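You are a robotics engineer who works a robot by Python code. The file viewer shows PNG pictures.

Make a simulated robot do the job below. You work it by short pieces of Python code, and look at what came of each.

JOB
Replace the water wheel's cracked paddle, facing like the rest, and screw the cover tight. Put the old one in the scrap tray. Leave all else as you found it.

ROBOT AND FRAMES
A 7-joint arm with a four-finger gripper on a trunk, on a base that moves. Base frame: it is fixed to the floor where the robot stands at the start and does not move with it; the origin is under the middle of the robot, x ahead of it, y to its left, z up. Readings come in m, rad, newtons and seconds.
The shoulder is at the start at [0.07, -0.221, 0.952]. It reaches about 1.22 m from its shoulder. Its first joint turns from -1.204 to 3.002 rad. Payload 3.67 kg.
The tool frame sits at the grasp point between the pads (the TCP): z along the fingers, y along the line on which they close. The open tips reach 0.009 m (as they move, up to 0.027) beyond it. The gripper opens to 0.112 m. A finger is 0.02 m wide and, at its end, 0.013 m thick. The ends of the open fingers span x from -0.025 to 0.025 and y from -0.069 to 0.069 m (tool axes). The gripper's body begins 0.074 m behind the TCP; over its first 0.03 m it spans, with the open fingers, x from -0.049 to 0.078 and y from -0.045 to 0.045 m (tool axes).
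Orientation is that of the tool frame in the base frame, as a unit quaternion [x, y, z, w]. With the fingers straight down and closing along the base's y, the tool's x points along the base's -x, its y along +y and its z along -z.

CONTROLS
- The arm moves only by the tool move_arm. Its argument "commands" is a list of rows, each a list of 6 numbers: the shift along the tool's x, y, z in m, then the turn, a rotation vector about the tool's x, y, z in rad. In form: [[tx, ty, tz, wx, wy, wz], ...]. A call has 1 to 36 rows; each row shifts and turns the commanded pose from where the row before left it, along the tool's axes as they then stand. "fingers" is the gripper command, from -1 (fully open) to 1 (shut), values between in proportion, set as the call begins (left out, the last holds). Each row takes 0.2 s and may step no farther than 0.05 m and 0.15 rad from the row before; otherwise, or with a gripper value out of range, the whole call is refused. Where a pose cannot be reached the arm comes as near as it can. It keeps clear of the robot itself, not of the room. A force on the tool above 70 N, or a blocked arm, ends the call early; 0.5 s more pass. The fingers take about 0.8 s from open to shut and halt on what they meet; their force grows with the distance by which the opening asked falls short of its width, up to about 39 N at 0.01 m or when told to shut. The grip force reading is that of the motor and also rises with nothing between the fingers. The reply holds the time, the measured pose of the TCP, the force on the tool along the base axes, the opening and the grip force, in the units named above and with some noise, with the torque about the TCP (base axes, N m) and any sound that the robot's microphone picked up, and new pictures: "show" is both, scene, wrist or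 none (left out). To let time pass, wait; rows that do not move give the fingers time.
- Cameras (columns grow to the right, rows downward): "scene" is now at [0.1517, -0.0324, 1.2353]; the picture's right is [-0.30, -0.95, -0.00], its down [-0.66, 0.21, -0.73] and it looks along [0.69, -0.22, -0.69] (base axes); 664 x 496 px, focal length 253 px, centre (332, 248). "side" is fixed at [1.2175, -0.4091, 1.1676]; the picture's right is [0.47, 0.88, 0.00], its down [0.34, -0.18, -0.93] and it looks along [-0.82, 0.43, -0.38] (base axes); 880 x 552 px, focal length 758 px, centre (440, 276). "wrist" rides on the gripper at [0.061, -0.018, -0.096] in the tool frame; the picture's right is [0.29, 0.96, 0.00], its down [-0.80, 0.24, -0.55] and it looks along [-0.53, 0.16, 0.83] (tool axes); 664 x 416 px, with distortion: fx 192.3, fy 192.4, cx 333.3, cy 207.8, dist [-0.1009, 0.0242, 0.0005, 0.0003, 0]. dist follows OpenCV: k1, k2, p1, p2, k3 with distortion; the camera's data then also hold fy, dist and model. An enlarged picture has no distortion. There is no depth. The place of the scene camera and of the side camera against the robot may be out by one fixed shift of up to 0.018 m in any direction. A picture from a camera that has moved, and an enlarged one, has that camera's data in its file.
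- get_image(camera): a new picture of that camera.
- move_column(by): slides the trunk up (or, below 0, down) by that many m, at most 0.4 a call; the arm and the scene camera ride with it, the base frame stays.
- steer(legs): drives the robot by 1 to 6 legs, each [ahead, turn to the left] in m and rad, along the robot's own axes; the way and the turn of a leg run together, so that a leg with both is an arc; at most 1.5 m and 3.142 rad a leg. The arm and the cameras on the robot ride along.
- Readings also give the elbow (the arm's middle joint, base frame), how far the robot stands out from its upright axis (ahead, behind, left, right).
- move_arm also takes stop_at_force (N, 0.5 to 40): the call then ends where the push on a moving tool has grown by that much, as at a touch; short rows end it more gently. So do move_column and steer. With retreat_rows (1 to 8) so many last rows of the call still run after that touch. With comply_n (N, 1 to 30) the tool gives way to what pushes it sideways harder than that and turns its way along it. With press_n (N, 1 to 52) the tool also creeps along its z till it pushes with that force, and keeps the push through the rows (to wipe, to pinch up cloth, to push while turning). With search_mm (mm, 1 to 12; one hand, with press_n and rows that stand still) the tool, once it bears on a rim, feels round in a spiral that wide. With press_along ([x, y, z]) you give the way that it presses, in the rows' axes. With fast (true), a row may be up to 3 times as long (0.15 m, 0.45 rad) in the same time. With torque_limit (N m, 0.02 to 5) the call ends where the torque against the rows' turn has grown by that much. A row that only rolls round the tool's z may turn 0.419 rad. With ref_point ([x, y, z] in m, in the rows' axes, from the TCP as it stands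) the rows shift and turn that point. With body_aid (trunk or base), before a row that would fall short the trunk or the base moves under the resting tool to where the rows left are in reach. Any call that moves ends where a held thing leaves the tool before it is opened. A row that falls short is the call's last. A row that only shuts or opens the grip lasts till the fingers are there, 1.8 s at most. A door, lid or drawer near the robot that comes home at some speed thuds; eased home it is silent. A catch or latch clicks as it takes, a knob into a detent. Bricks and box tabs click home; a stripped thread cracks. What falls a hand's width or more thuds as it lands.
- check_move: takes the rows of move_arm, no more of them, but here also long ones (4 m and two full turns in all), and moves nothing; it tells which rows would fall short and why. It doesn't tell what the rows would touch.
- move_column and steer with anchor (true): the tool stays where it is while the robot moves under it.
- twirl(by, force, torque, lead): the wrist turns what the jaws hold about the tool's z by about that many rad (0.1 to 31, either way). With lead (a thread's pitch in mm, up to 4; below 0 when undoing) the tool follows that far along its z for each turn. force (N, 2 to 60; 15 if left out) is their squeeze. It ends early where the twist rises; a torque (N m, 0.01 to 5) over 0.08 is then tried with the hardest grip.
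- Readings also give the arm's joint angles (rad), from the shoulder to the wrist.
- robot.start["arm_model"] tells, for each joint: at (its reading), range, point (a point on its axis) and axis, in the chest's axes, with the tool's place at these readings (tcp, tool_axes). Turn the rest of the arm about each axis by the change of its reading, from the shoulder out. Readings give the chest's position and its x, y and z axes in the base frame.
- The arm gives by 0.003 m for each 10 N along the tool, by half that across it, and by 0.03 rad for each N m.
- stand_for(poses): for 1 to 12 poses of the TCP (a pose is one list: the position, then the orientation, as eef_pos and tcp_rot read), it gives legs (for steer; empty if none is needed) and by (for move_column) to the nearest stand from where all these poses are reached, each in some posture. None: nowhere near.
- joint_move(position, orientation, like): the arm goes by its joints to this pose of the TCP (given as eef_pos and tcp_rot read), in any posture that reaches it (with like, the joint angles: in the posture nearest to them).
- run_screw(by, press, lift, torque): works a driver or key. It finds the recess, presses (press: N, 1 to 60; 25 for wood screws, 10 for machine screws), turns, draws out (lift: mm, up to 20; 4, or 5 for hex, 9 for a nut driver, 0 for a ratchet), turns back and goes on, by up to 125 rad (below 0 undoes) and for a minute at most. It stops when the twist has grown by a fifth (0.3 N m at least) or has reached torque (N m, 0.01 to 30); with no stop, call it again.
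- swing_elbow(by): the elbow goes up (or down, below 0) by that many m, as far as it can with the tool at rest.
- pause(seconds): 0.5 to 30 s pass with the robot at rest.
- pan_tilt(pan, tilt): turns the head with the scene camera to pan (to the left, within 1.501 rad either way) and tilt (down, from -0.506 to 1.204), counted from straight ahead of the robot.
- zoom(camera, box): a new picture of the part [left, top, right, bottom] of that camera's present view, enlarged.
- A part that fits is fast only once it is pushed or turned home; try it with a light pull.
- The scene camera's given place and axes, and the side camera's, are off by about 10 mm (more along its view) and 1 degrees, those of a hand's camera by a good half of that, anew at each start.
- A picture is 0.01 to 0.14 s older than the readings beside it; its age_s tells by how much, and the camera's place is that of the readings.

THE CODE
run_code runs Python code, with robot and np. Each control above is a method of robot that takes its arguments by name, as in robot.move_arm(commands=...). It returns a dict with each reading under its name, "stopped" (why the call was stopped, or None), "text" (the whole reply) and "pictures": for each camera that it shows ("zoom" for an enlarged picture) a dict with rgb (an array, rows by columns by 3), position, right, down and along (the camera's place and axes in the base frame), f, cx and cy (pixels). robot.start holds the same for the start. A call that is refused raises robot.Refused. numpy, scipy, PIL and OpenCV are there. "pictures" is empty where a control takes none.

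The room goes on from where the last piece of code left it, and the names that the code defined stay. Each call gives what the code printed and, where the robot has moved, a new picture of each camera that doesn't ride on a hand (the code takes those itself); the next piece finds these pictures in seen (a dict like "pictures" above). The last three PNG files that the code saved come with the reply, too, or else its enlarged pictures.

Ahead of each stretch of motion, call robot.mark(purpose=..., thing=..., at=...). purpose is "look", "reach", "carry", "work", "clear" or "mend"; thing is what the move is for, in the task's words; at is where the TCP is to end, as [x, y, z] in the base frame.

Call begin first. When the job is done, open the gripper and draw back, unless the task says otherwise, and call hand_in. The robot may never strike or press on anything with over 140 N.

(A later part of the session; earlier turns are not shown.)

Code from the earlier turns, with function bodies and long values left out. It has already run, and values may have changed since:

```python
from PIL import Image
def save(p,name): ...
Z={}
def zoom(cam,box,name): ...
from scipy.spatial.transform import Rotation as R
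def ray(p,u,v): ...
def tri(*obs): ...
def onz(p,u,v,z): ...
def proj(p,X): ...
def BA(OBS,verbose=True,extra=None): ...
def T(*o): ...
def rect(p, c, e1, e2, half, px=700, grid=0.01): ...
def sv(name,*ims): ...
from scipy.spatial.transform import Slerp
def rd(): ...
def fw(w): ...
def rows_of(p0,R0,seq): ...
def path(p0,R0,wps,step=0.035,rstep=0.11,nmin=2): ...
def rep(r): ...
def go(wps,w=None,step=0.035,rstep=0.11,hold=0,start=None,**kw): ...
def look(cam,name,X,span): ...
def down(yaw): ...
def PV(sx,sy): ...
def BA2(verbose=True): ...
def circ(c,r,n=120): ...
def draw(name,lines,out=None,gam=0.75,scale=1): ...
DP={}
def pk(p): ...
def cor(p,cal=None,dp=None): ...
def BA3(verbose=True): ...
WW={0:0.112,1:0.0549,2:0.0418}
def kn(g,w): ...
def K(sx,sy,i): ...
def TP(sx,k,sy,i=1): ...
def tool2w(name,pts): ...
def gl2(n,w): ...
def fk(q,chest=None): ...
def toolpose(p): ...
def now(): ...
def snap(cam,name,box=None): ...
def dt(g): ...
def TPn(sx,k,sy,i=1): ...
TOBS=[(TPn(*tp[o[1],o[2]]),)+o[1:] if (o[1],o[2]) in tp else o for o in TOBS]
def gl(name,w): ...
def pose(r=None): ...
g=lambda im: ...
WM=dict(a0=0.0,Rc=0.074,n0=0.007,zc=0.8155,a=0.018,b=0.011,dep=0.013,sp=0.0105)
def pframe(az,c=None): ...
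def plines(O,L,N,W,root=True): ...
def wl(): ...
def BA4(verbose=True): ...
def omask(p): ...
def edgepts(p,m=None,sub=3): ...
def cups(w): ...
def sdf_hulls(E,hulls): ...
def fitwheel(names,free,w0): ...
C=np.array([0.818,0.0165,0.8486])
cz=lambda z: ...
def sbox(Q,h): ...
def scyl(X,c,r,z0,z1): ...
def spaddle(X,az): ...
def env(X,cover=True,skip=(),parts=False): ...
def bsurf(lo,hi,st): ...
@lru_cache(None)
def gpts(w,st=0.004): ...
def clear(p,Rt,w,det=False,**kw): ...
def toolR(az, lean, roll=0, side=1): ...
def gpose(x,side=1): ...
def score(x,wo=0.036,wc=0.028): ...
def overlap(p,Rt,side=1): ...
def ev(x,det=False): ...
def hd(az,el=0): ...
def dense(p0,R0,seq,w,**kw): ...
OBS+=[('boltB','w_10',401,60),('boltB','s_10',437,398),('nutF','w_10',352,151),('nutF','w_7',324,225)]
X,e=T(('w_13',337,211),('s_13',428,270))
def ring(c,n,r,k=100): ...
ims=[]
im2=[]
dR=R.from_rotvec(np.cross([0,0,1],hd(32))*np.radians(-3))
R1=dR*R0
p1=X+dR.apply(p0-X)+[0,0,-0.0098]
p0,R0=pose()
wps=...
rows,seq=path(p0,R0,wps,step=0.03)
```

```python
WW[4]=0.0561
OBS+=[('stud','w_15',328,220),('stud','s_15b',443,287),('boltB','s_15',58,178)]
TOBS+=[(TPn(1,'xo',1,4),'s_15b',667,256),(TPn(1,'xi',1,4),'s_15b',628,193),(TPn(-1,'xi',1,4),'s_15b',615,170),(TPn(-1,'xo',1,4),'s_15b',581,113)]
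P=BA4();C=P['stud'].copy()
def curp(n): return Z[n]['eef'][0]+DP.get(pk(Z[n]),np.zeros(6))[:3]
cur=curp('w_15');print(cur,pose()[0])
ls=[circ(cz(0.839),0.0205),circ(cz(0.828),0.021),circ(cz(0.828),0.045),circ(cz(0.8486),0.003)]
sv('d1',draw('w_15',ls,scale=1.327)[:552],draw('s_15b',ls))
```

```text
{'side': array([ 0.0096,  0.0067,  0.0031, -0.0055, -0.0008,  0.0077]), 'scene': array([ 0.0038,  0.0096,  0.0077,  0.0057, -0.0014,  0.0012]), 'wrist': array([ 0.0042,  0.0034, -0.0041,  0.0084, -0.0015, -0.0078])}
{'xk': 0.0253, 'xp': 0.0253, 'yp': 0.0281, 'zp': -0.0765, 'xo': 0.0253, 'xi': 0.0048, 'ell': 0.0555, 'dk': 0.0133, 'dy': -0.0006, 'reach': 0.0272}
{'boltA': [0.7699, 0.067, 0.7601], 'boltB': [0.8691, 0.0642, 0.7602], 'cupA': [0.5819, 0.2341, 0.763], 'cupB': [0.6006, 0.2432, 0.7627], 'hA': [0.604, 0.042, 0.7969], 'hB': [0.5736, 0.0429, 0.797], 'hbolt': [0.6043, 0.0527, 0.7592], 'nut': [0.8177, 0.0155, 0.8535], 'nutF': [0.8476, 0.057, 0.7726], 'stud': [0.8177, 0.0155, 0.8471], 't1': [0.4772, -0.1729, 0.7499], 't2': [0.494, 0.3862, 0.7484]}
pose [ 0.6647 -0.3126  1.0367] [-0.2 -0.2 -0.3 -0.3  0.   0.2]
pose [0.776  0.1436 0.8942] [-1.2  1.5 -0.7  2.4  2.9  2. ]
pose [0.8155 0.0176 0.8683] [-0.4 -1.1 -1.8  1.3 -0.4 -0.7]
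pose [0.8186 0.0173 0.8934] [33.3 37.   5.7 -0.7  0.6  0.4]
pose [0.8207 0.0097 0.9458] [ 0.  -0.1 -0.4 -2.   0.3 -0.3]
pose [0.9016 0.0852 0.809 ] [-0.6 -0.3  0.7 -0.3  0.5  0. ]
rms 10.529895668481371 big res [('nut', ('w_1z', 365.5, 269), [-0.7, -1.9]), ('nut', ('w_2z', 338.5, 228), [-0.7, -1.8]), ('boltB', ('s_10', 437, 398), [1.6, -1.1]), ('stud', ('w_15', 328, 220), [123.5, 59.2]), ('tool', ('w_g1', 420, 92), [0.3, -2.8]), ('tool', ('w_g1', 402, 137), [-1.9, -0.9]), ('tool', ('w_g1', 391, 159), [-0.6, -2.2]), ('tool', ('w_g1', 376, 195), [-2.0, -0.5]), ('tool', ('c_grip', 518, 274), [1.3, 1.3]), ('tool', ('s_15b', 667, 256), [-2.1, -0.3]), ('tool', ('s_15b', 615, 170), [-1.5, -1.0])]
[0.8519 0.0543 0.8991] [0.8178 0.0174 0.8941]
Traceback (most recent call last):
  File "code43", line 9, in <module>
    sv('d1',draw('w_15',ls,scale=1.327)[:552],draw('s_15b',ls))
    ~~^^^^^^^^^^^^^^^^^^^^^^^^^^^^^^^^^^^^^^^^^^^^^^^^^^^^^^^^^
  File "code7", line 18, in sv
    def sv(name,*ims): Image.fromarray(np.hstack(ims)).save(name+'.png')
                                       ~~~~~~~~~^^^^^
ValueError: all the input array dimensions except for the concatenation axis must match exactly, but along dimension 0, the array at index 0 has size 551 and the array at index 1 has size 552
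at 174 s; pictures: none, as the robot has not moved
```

```python
TOBS=TOBS[:-4]+[(TPn(1,'xo',-1,4),'s_15b',667,256),(TPn(1,'xi',-1,4),'s_15b',628,193),(TPn(-1,'xi',-1,4),'s_15b',615,170),(TPn(-1,'xo',-1,4),'s_15b',581,113)]
DP.pop(pk(Z['w_15']))
P=BA4();C=P['stud'].copy()
def sv(name,*ims):
    h=min(i.shape[0] for i in ims);Image.fromarray(np.hstack([i[:h] for i in ims])).save(name+'.png')
cur=curp('w_15');print(cur,pose()[0])
ls=[circ(cz(0.839),0.0205),circ(cz(0.828),0.021),circ(cz(0.828),0.045),circ(cz(0.8486),0.003)]
sv('d1',draw('w_15',ls,scale=1.327),draw('s_15b',ls))
```

```text
{'side': array([ 0.0109,  0.0058,  0.0004, -0.0058, -0.0008,  0.0066]), 'scene': array([ 0.0026,  0.0105,  0.0056,  0.0072, -0.0009,  0.0037]), 'wrist': array([ 0.0046,  0.003 , -0.0056,  0.0055, -0.0027, -0.0074])}
{'xk': 0.0263, 'xp': 0.0263, 'yp': 0.0281, 'zp': -0.0775, 'xo': 0.0255, 'xi': 0.0048, 'ell': 0.0556, 'dk': 0.0133, 'dy': 0.0007, 'reach': 0.0272}
{'boltA': [0.7707, 0.0681, 0.7611], 'boltB': [0.8708, 0.0656, 0.7612], 'cupA': [0.5827, 0.236, 0.7637], 'cupB': [0.6015, 0.2452, 0.7634], 'hA': [0.6046, 0.0436, 0.7974], 'hB': [0.5741, 0.0445, 0.7975], 'hbolt': [0.6051, 0.0543, 0.7597], 'nut': [0.8191, 0.0167, 0.8544], 'nutF': [0.8491, 0.0582, 0.7736], 'stud': [0.819, 0.0166, 0.8483], 't1': [0.4772, -0.1719, 0.7498], 't2': [0.4947, 0.3885, 0.7493]}
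pose [ 0.6647 -0.3126  1.0367] [-0.   0.1  0.   0.3 -0.3 -0.2]
pose [0.776  0.1436 0.8942] [-0.5  3.3  0.   2.8 -0.3  2.6]
pose [0.8155 0.0176 0.8683] [ 0.7 -0.4 -1.2  1.5 -0.3 -0.6]
pose [0.8186 0.0173 0.8934] [-1.5 -0.6  0.3 -0.   0.5  0.6]
pose [0.8207 0.0097 0.9458] [ 0.9  0.6  0.3 -1.4  0.1 -0.3]
pose [0.9016 0.0852 0.809 ] [-0.3 -0.   0.2 -0.   0.3 -0. ]
rms 0.6138077332861254 big res [('boltB', ('s_10', 437, 398), [1.3, -1.3]), ('tool', ('w_g1', 420, 92), [1.5, -1.9])]
[0.8171 0.0167 0.8937] [0.8178 0.0174 0.8941]
at 174 s; pictures: d1.png
```

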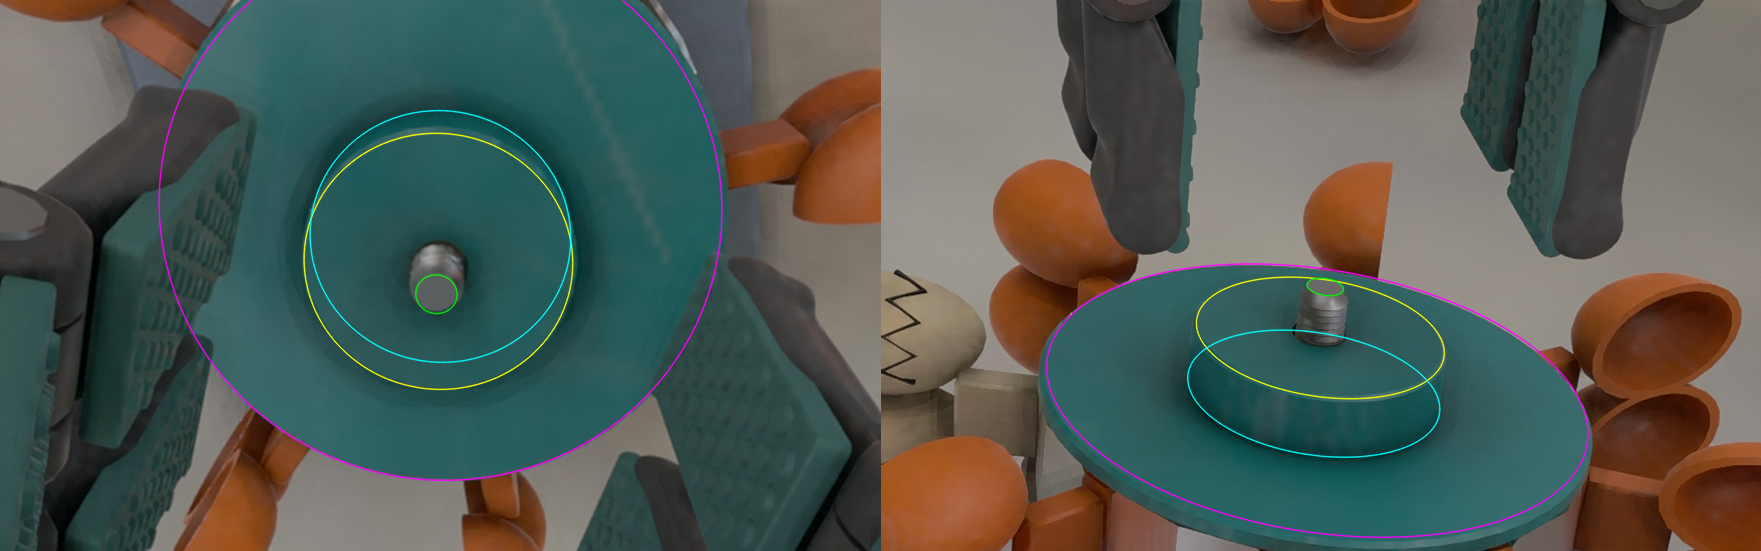

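```python
R0=pose()[1]
robot.mark(purpose='reach',thing='cover',at=[C[0],C[1],0.8563])
go([([C[0],C[1],0.8563],down(150))],start=(cur,R0),step=0.015,w=0.052)
rep(robot.move_arm(commands=[[0.]*6]*2,fingers=fw(0.0345)))
look('wrist','w_16',[C[0],C[1],0.84],0.13)
robot.mark(purpose='carry',thing='cover',at=[0.80,0.18,0.785])
rep(robot.move_arm(commands=[[0,0,-d,0,0,0] for d in(0.003,0.006,0.009,0.009,0.009,0.006)],stop_at_force=12))
look('wrist','w_17',[C[0],C[1],0.88],0.13);look('side','s_17',[C[0],C[1],0.845],0.16);
```

```text
t 175.3 pos [0.819, 0.0161, 0.8547] rot [0.966, -0.26, -0.001, -0.001] F [0.1, 0.0, -0.9] M [0.0, -0.03, -0.01] w 0.052 gf 0.2 
 q [1.829, 0.386, 1.426, 1.459, -1.326, -1.552, -1.562] elbow [0.5491, -0.384, 1.0735] stopped None
  > joints allow a turn about the tool's z of: [5.236, -1.396]
t 176.0 pos [0.8191, 0.0154, 0.8558] rot [0.965, -0.261, -0.001, -0.001] F [-1.1, -0.2, 2.6] M [-0.03, 0.01, 0.0] w 0.0402 gf 16.7 
 q [1.831, 0.386, 1.426, 1.459, -1.326, -1.552, -1.562] elbow [0.5502, -0.3848, 1.0764] stopped None
  > mean force: [-0.38, -0.21, 1.81]
  > joints allow a turn about the tool's z of: [5.236, -1.396]
t 178.2 pos [0.8175, 0.0175, 0.8981] rot [0.966, -0.26, -0.001, -0.001] F [-0.4, -0.6, -0.3] M [-0.02, -0.03, -0.02] w 0.0402 gf 16.6 
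 q [1.874, 0.379, 1.442, 1.433, -1.288, -1.593, -1.576] elbow [0.5439, -0.3788, 1.1] stopped None
  > joints allow a turn about the tool's z of: [5.236, -1.396]
at 178 s; pictures: scene, side, w_16.png, w_17.png, s_17.png
```

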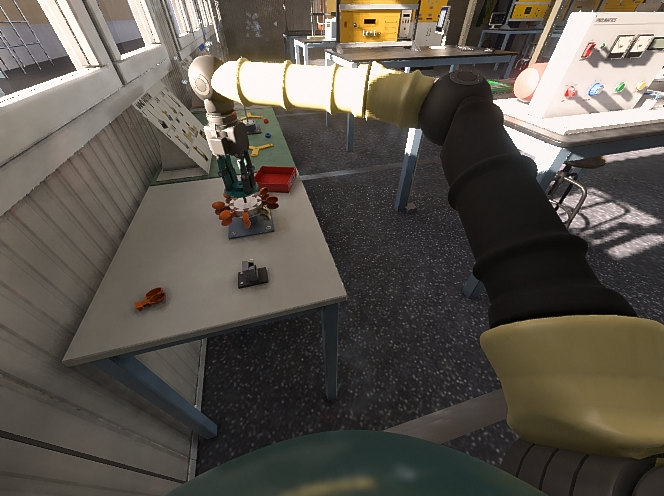

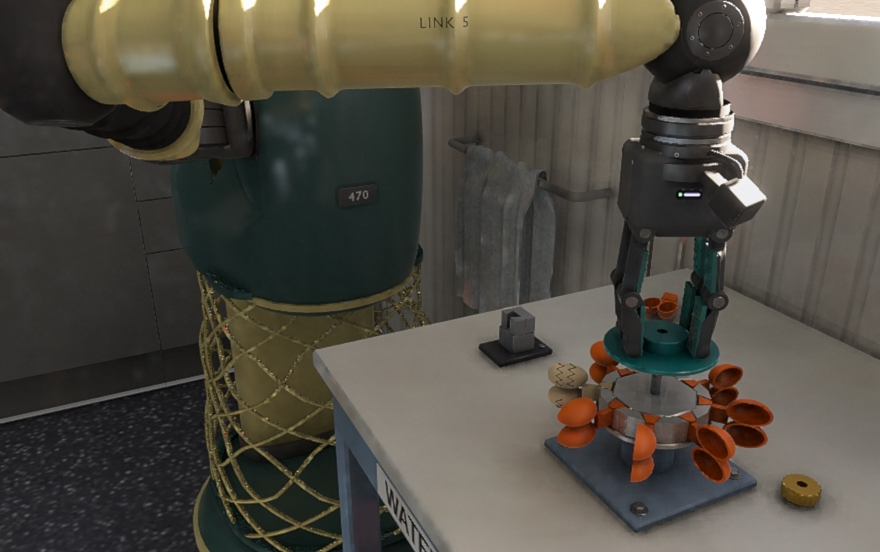

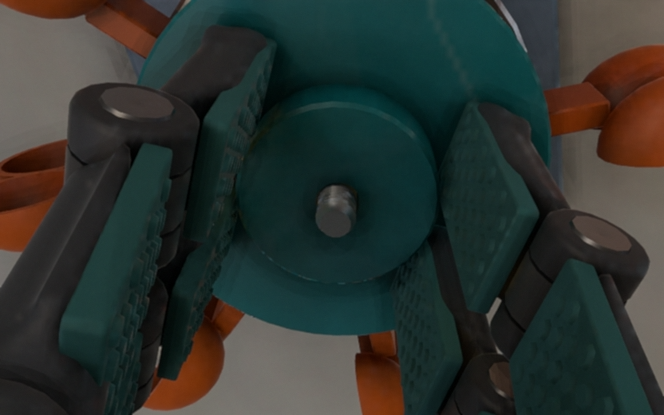

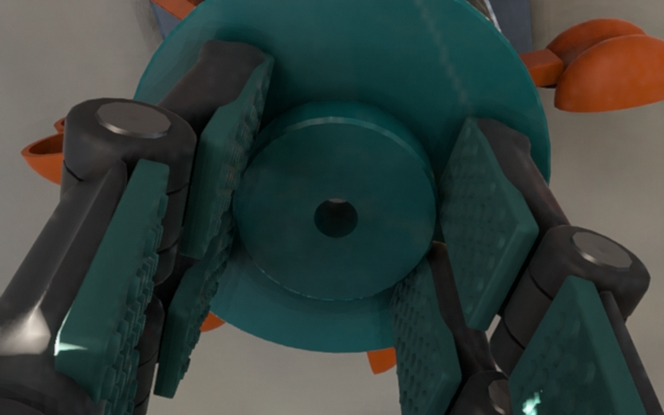

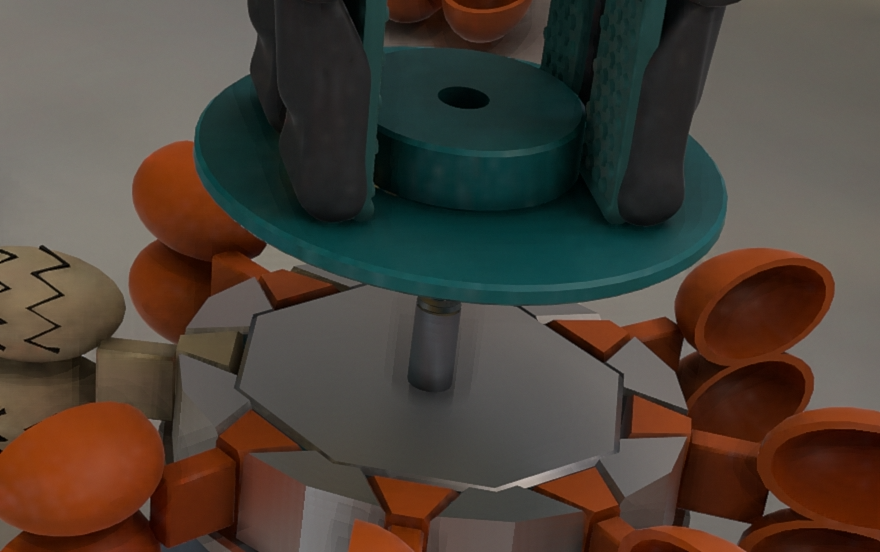

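```python
CV=np.array([0.80,0.18])
robot.mark(purpose='carry',thing='cover',at=[*CV,0.7825])
r=go([([0.808,0.11,0.897],down(125)),([0.801,0.172,0.865],down(108)),([*CV,0.83],down(102)),([*CV,0.791],down(100))],step=0.022,rstep=0.09)
if r['stopped'] is None and r['gripper_width']>0.038:
    go([([*CV,0.779],down(100))],step=0.002,stop_at_force=3)
look('wrist','w_18',[*CV,0.765],0.14);look('side','s_18',[*CV,0.765],0.16);look('side','s_18b',[0.79,-0.012,0.82],0.10);
```

```text
t 181.2 pos [0.8013, 0.1787, 0.7883] rot [0.768, -0.641, 0.001, 0.001] F [0.1, 0.2, -0.9] M [-0.02, -0.03, 0.02] w 0.0402 gf 16.9 
 q [1.81, 0.11, 1.326, 1.319, -1.286, -1.426, -0.59] elbow [0.5792, -0.2428, 1.0698] stopped None
  > joints allow a turn about the tool's z of: [4.014, -2.443]
t 182.6 pos [0.7998, 0.1816, 0.7799] rot [0.765, -0.644, 0.0, 0.001] F [0.1, 0.8, 1.9] M [0.02, -0.03, 0.01] w 0.0402 gf 17.0 
 q [1.796, 0.108, 1.33, 1.319, -1.299, -1.426, -0.578] elbow [0.5806, -0.2412, 1.0631] stopped None
  > joints allow a turn about the tool's z of: [4.014, -2.443]
at 183 s; pictures: scene, side, w_18.png, s_18.png, s_18b.png
```

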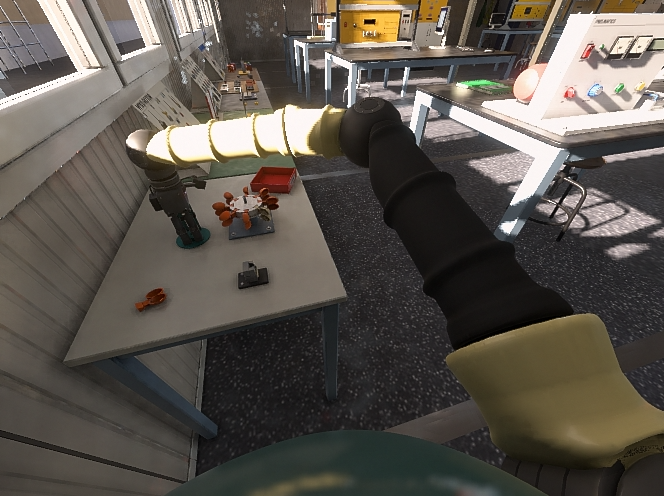

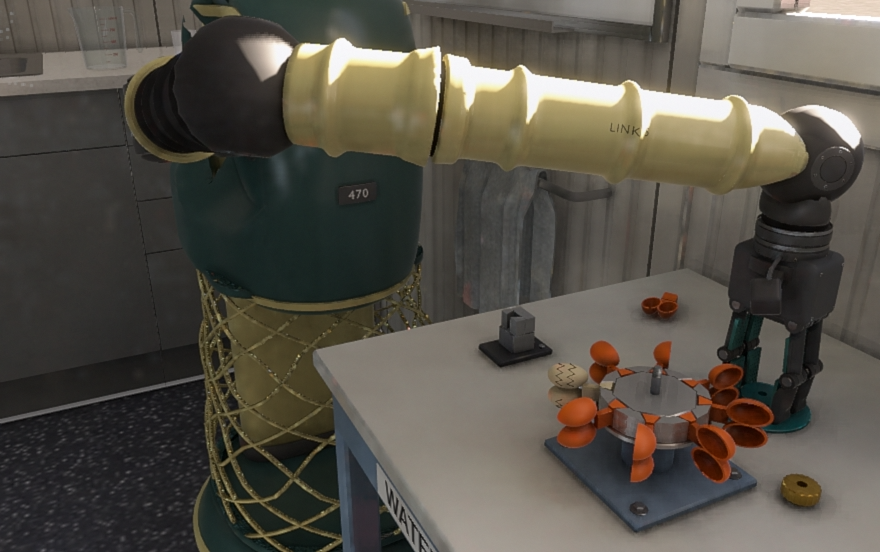

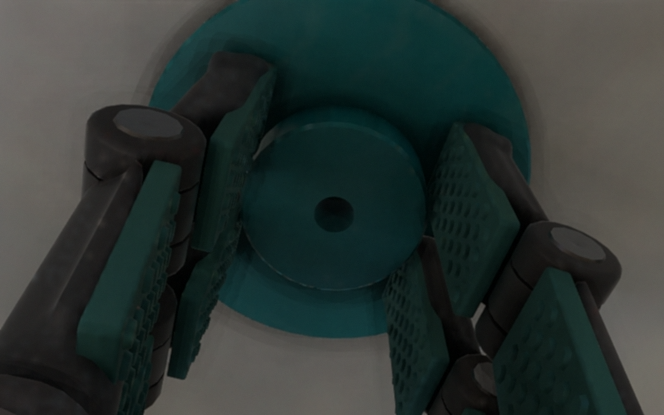

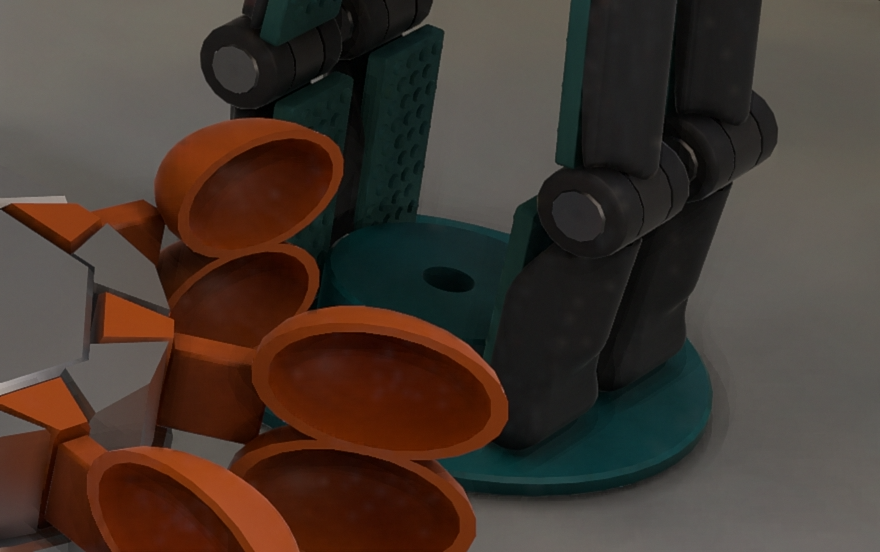

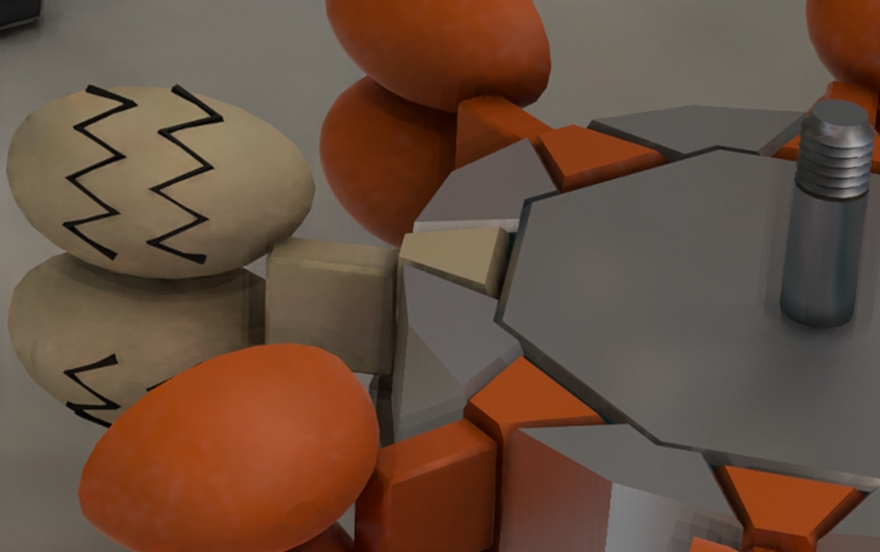

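```python
p=cor(Z['c0']);b1,b2=onz(p,341,188,0.75),onz(p,533,196,0.75);print(b1,b2)
for z in(0.78,0.785,0.79):print(z,[onz(p,*uv,z)[:2].round(3).tolist() for uv in[(331,144),(532,153),(573,63),(393,57)]])
TZ=0.7503;WM['zc']=0.8127
AZ=WM['a0']+225;O,L,N,W=pframe(AZ);pc=O+0.074*L
gp=np.array([pc[0],pc[1],0.8245]);Rp=down(AZ-180)
p0,R0=pose()
wps=[(p0+[0,0,0.04],down(98)),([0.79,0.13,0.895],down(82)),([0.772,0.0,0.905],down(52)),([pc[0],pc[1],0.878],Rp)]
rows,seq=path(p0,R0,wps,step=0.033);d=dense(p0,R0,seq,0.05,cover=False);print(d,clear(gp,Rp,0.034,True,cover=False,skip=(5,)))
assert min(d[2:])>8
robot.mark(purpose='clear',thing='cover',at=(p0+[0,0,0.04]).tolist())
rep(robot.move_arm(commands=[[0.]*6]+rows[:3],fingers=fw(0.052)))
robot.mark(purpose='reach',thing='cracked paddle',at=gp.tolist())
rep(robot.move_arm(commands=rows[3:]+[[0.]*6],fingers=fw(0.034)))
look('wrist','w_19',O+0.05*L+[0,0,0.01],0.14);look('side','s_19',pc+[0,0,0.02],0.15);
```

```text
[ 1.0081 -0.      0.75  ] [ 0.9565 -0.1248  0.75  ]
0.78 [[1.015, -0.0], [0.96, -0.129], [1.085, -0.182], [1.137, -0.055]]
0.785 [[1.005, -0.001], [0.951, -0.127], [1.074, -0.181], [1.126, -0.055]]
0.79 [[0.995, -0.001], [0.942, -0.126], [1.064, -0.179], [1.115, -0.055]]
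[7, 22, 41, 29, 30, 37, 34, 30, 29, 29, 29, 20] [(4.9, 'flange'), (5.3, 'pad6'), (7.4, 'hub'), (10.2, 'pad4'), (28.9, 'post')]
t 184.3 pos [0.7953, 0.1718, 0.8515] rot [0.724, -0.689, 0.0, 0.0] F [0.5, 0.5, 0.1] M [-0.02, -0.01, 0.01] w 0.0521 gf 0.1 
 q [1.874, 0.126, 1.36, 1.325, -1.237, -1.485, -0.469] elbow [0.5698, -0.2473, 1.1001] stopped None
  > joints allow a turn about the tool's z of: [4.014, -2.443]
t 186.6 pos [0.7633, -0.0334, 0.8769] rot [-0.361, 0.933, 0.002, 0.0] F [0.5, 0.1, 0.1] M [0.0, 0.0, 0.0] w 0.0339 gf 0.1 
 q [2.018, 0.492, 1.237, 1.655, -1.187, -1.435, 0.332] elbow [0.5044, -0.4371, 1.1488] stopped None
  > joints allow a turn about the tool's z of: [3.491, -3.316]
at 187 s; pictures: scene, side, w_19.png, s_19.png
```

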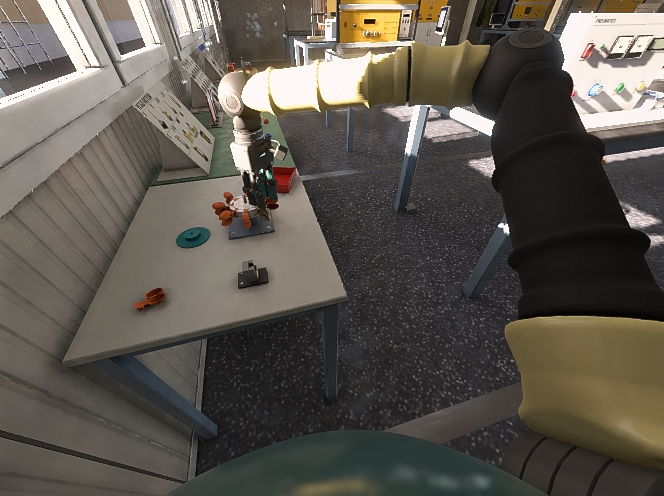

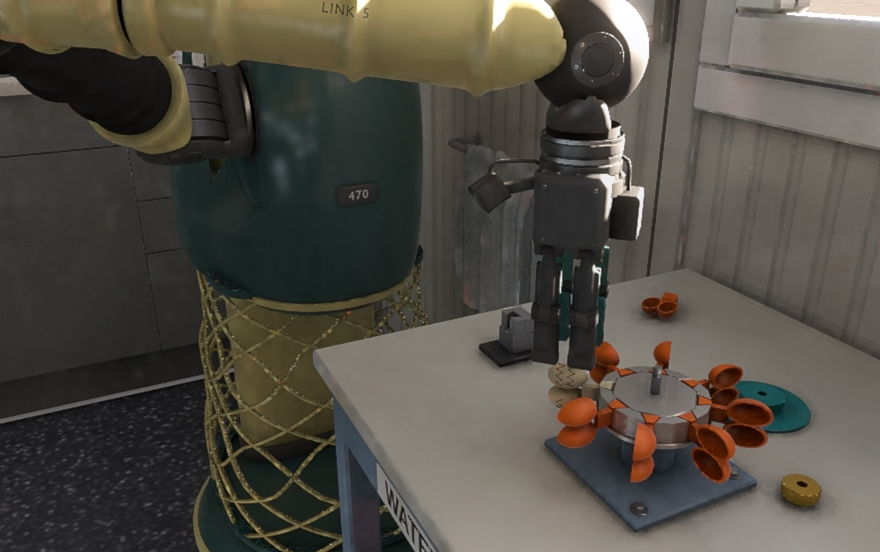

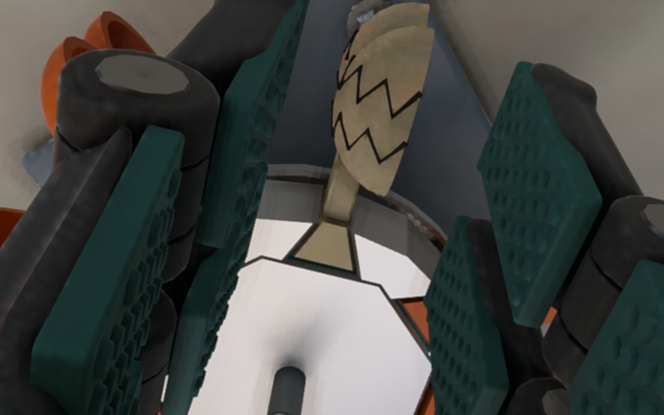

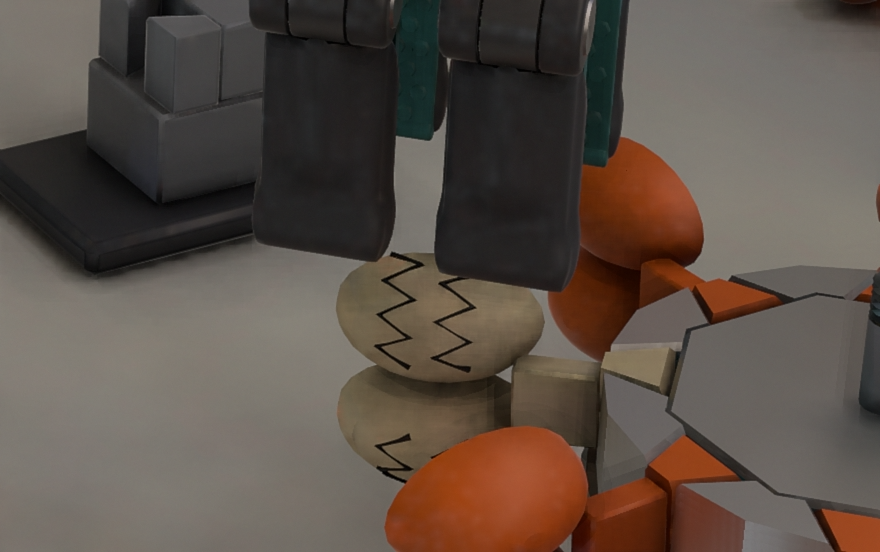

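```python
look('wrist','w_19z',O+0.04*L+[0,0,0.009],0.075)
print(pose()[0],Z['w_19']['eef'][0],O,L,N)
sv('d1',rect(Z['w_19z'],O+0.04*L+[0,0,0.009],N,L,0.025,800,0.005),rect(Z['s_18b'],O+0.04*L+[0,0,0.009],N,L,0.025,800,0.005))
sv('d2',draw('w_19',plines(O,L,N,W)+[circ(cz(0.822),0.004)],scale=1.33),draw('s_19',plines(O,L,N,W)+gl('s_19',0.034)))
```

```text
[ 0.7625 -0.0339  0.877 ] [ 0.7617 -0.0345  0.8771] [0.819  0.0166 0.8127] [-0.7396 -0.673   0.    ] [-0.673   0.7396  0.    ]
at 187 s; pictures: w_19z.png, d1.png, d2.png
```

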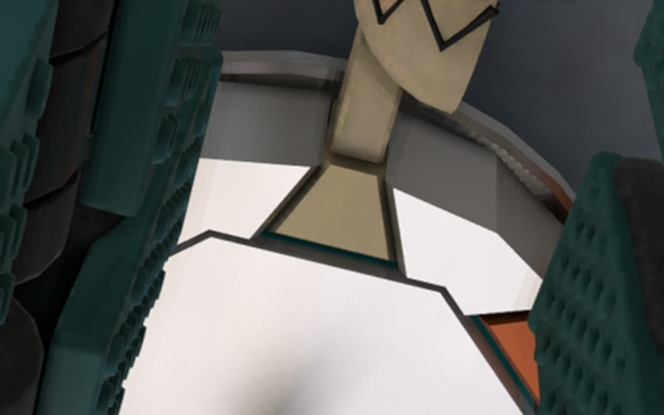

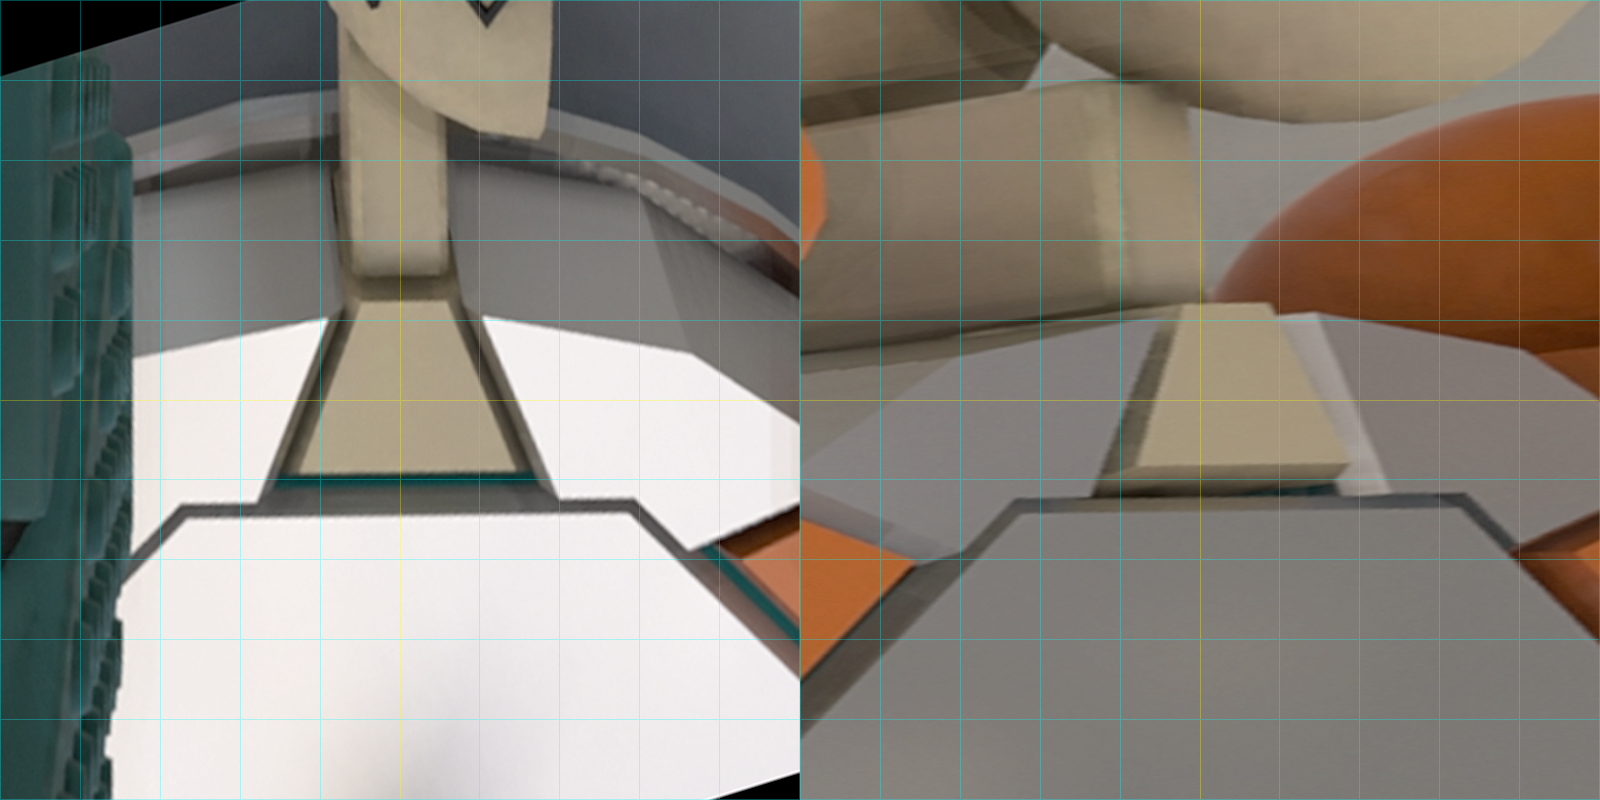

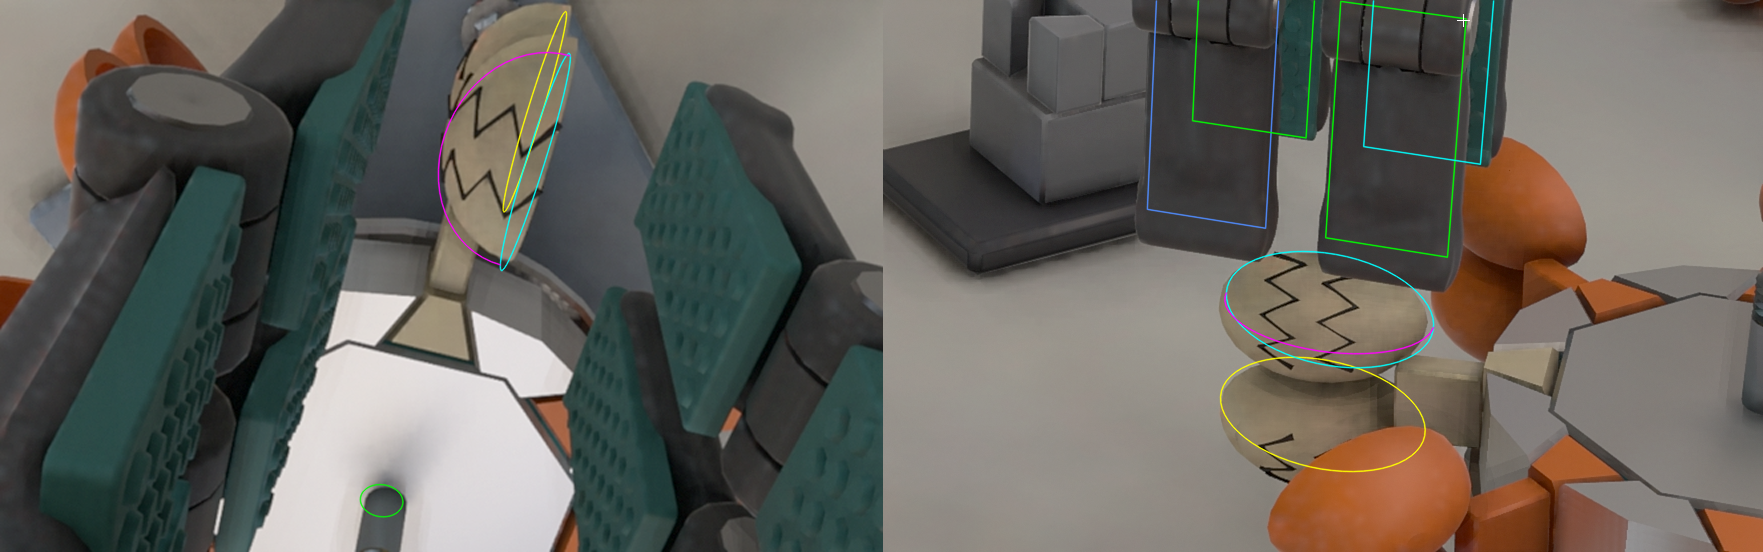

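```python
cur=np.array([0.7625,-0.0340,0.877]);R0=pose()[1]
robot.mark(purpose='reach',thing='cracked paddle',at=gp.tolist())
go([(gp+0.0003*N,Rp)],start=(cur,R0),step=0.018)
rep(robot.move_arm(commands=[[0.]*6]*2,fingers=fw(0.0075)))
look('wrist','w_20',O+0.05*L+[0,0,0.01],0.12)
robot.mark(purpose='work',thing='cracked paddle',at=(gp+[0,0,0.03]).tolist())
rep(robot.move_arm(commands=[[0,0,-d,0,0,0] for d in(0.003,0.005,0.005,0.005,0.006,0.006)],stop_at_force=20))
look('wrist','w_21',O+0.05*L+[0,0,0.02],0.12);look('side','s_21',O+0.05*L+[0,0,0.02],0.12);
```

```text
t 188.0 pos [0.7645, -0.033, 0.8233] rot [-0.362, 0.932, 0.001, 0.001] F [0.3, 0.2, -0.1] M [0.01, 0.01, 0.01] w 0.0339 gf 0.0 
 q [1.965, 0.49, 1.21, 1.672, -1.236, -1.379, 0.346] elbow [0.5135, -0.4363, 1.1261] stopped None
  > joints allow a turn about the tool's z of: [3.491, -3.316]
t 189.1 pos [0.764, -0.0325, 0.8234] rot [-0.364, 0.931, -0.002, -0.004] F [-0.8, 1.8, 1.1] M [-0.01, 0.05, 0.05] w 0.0141 gf 23.2 
 q [1.967, 0.485, 1.208, 1.669, -1.234, -1.386, 0.34] elbow [0.5124, -0.4324, 1.1237] stopped None
  > mean force: [-0.83, 1.36, -0.02]
  > joints allow a turn about the tool's z of: [3.491, -3.316]
t 190.8 pos [0.7652, -0.0326, 0.8552] rot [-0.361, 0.932, -0.001, 0.001] F [0.1, -0.6, 0.9] M [-0.02, 0.02, 0.03] w 0.0141 gf 22.8 
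 q [1.995, 0.487, 1.227, 1.656, -1.21, -1.415, 0.337] elbow [0.5067, -0.4346, 1.1393] stopped None
  > joints allow a turn about the tool's z of: [3.491, -3.316]
at 191 s; pictures: scene, side, w_20.png, w_21.png, s_21.png
```

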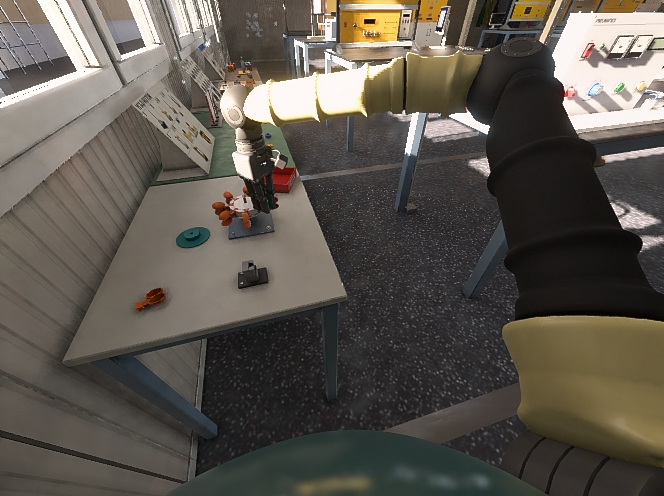

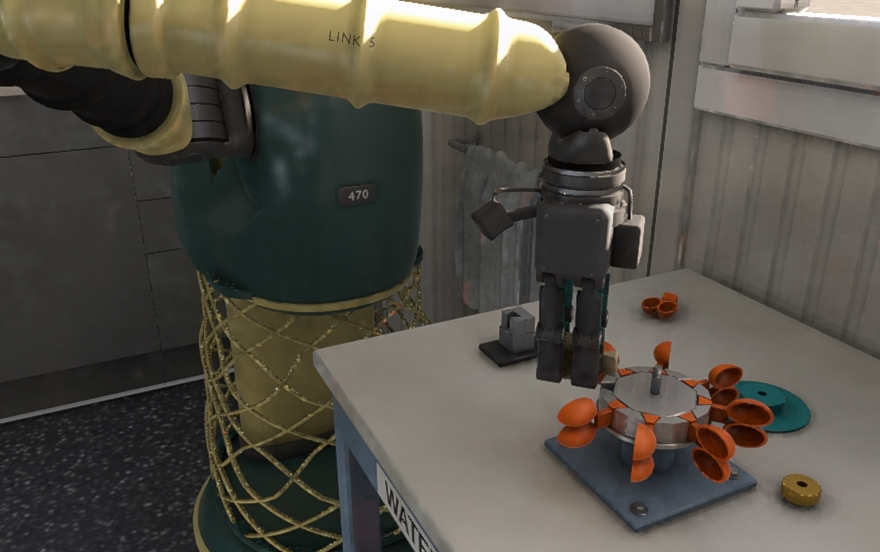

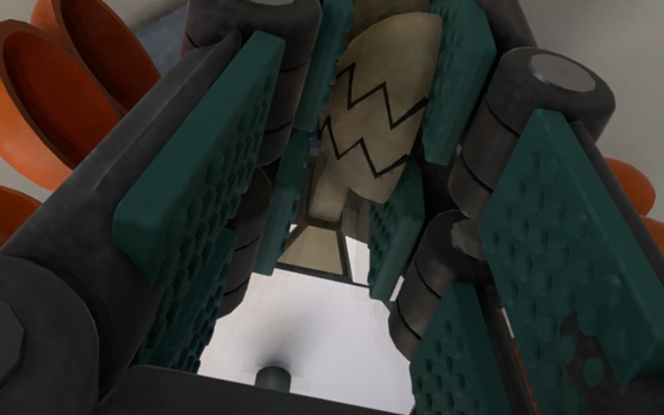

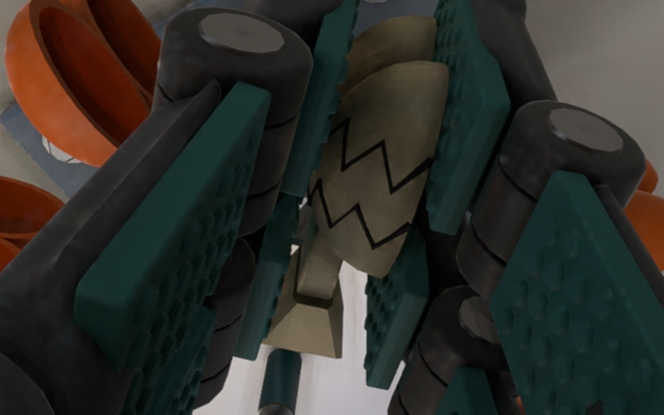

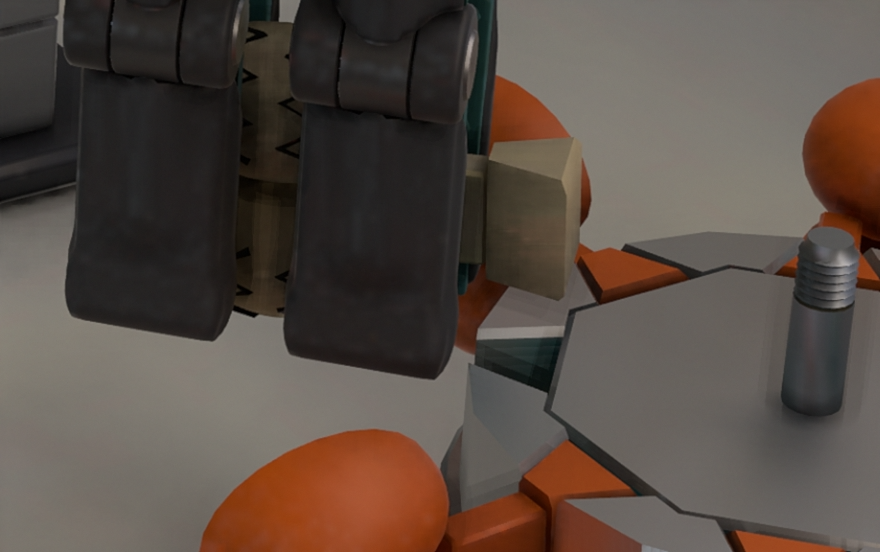

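```python
p0,R0=pose();Rt_=R.from_rotvec(np.cross([0,0,1],hd(157.6))*np.radians(10))*down(67.6)
TP_=np.array([1.024,-0.094,0.835]);sl=Slerp([0,1],R.concatenate([R0,Rt_]))
wps=[(p0+[-0.002,-0.012,0.026],sl(0.08)),([0.88,-0.08,0.887],sl(0.5)),([1.005,-0.093,0.862],sl(0.95)),(TP_,Rt_)]
rows,seq=path(p0,R0,wps,step=0.028);d=dense(p0,R0,seq,0.014,cover=False,skip=(5,));print(d,robot.check_move(commands=rows)['text'])
assert min(d)>7
robot.mark(purpose='carry',thing='cracked paddle',at=[1.03,-0.096,0.787])
rep(robot.move_arm(commands=rows+[[0.]*6]))
snap('wrist','w_22');look('scene','c_22',[1.04,-0.09,0.79],0.32);look('side','s_22',O+0.04*L+[0,0,0.005],0.08);
```

```text
[10, 22, 25, 24, 24, 25, 28, 38, 54, 76, 82, 65, 56] every row is in reach
t 193.9 pos [1.0239, -0.0927, 0.8334] rot [-0.553, 0.829, -0.073, 0.047] F [0.5, 0.4, 0.4] M [0.01, 0.0, 0.01] w 0.0141 gf 22.7 
 q [1.817, 0.244, 1.227, 0.883, -1.353, -1.417, -0.576] elbow [0.5718, -0.314, 1.067] stopped None
  > joints allow a turn about the tool's z of: [3.665, -2.443]
at 194 s; pictures: scene, side, w_22.png, c_22.png, s_22.png
```

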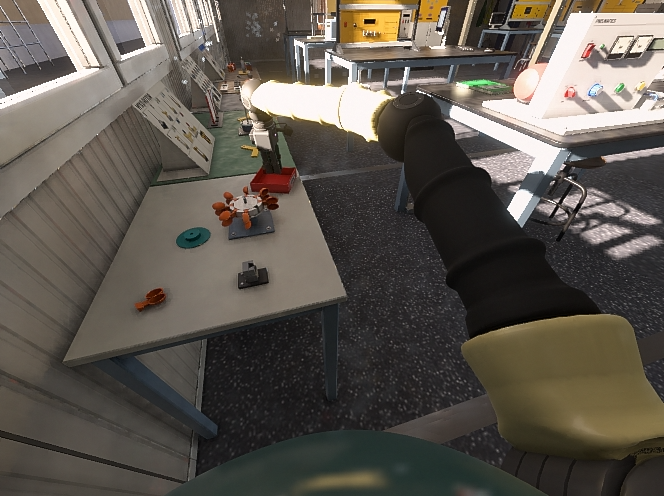

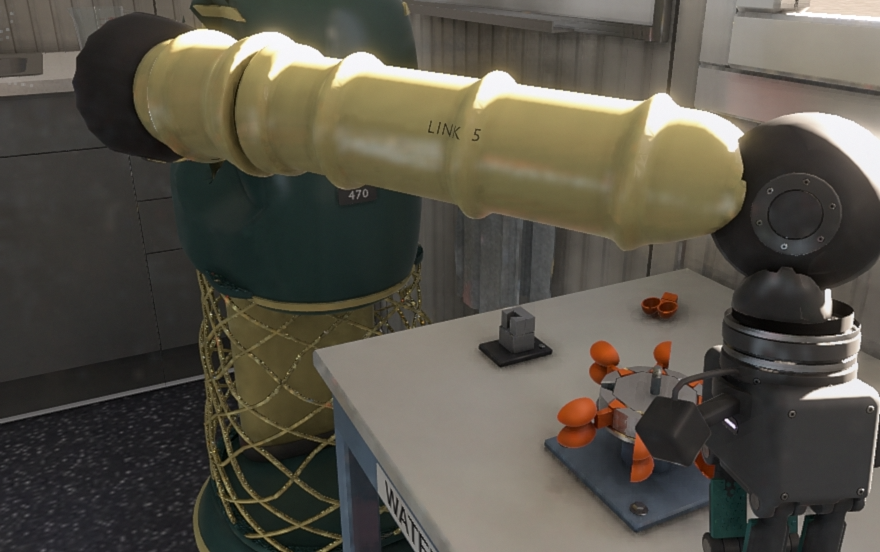

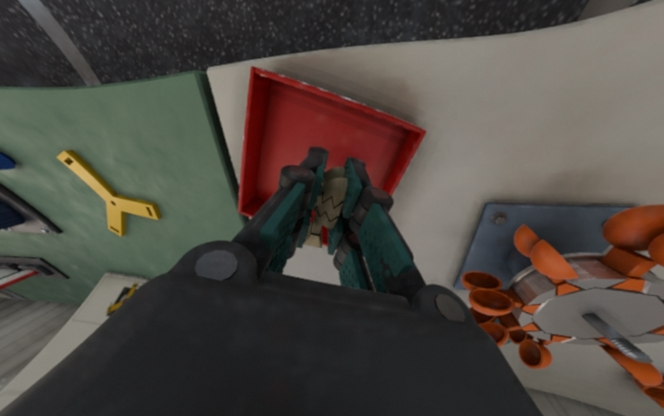

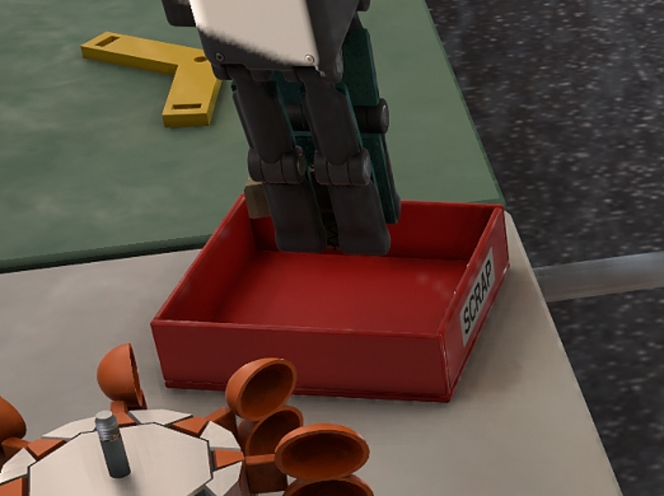

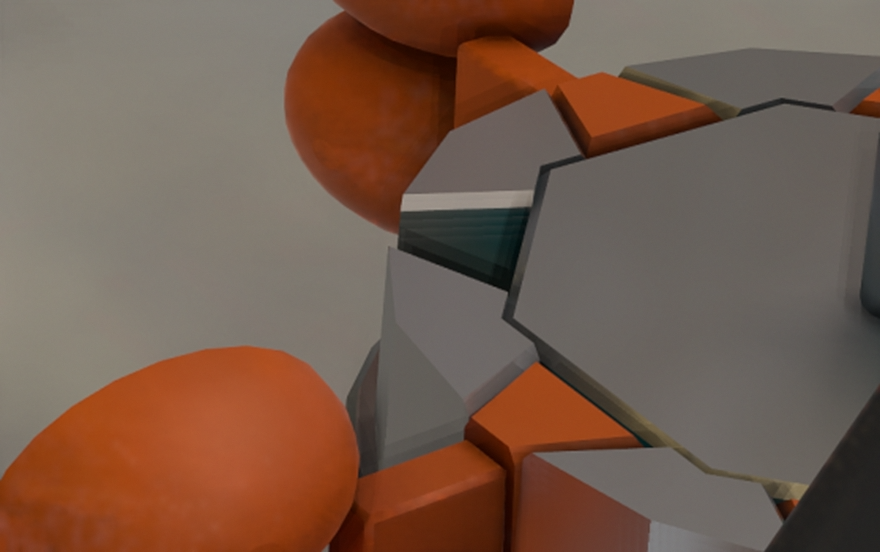

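```python
cs=[T(('w_22',425,131),('c_22',444,334)),T(('w_22',252,67),('c_22',503,207)),T(('w_22',238,213),('c_22',246,195))];print(cs)
ctr=(cs[0][0]+cs[2][0])/2;print(ctr)
tg=np.array([ctr[0],ctr[1],0])+hd(157.6)*0.014+hd(247.6)*0.008;print(tg)
assert np.linalg.norm(tg[:2]-[1.026,-0.096])<0.015
robot.mark(purpose='carry',thing='cracked paddle',at=[tg[0],tg[1],0.787])
go([([tg[0],tg[1],0.797],Rt_)],step=0.015)
go([([tg[0],tg[1],0.781],Rt_)],step=0.003,stop_at_force=3)
snap('wrist','w_23',[200,60,460,260]);
```

```text
[(array([ 0.9575, -0.1269,  0.7832]), [0.0006, 0.0006]), (array([ 1.0854, -0.1816,  0.7788]), [0.0006, 0.0006]), (array([ 1.1399, -0.055 ,  0.781 ]), [0.0026, 0.0026])]
[ 1.0487 -0.0909  0.7821]
[ 1.0327 -0.093   0.    ]
t 195.1 pos [1.0317, -0.0926, 0.7954] rot [-0.557, 0.826, -0.075, 0.05] F [-0.3, -0.5, 0.2] M [0.0, -0.02, -0.01] w 0.0141 gf 22.7 
 q [1.777, 0.237, 1.22, 0.867, -1.372, -1.377, -0.586] elbow [0.5785, -0.3097, 1.0467] stopped None
  > joints allow a turn about the tool's z of: [3.665, -2.269]
t 196.9 pos [1.0332, -0.094, 0.787] rot [-0.557, 0.826, -0.07, 0.048] F [0.0, 0.1, 1.4] M [0.01, -0.02, 0.0] w 0.0141 gf 22.6 
 q [1.768, 0.236, 1.213, 0.859, -1.363, -1.372, -0.593] elbow [0.5776, -0.3091, 1.042] stopped stopped in row 6: the force on the tool changed by as much as was asked; the commanded pose now lies on the row's line, as far along as the tool got
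  > joints allow a turn about the tool's z of: [3.665, -2.269]
  > stopped in row 6: the force on the tool changed by as much as was asked; the commanded pose now lies on the row's line, as far along as the tool got
at 197 s; pictures: scene, side, w_23.png
```

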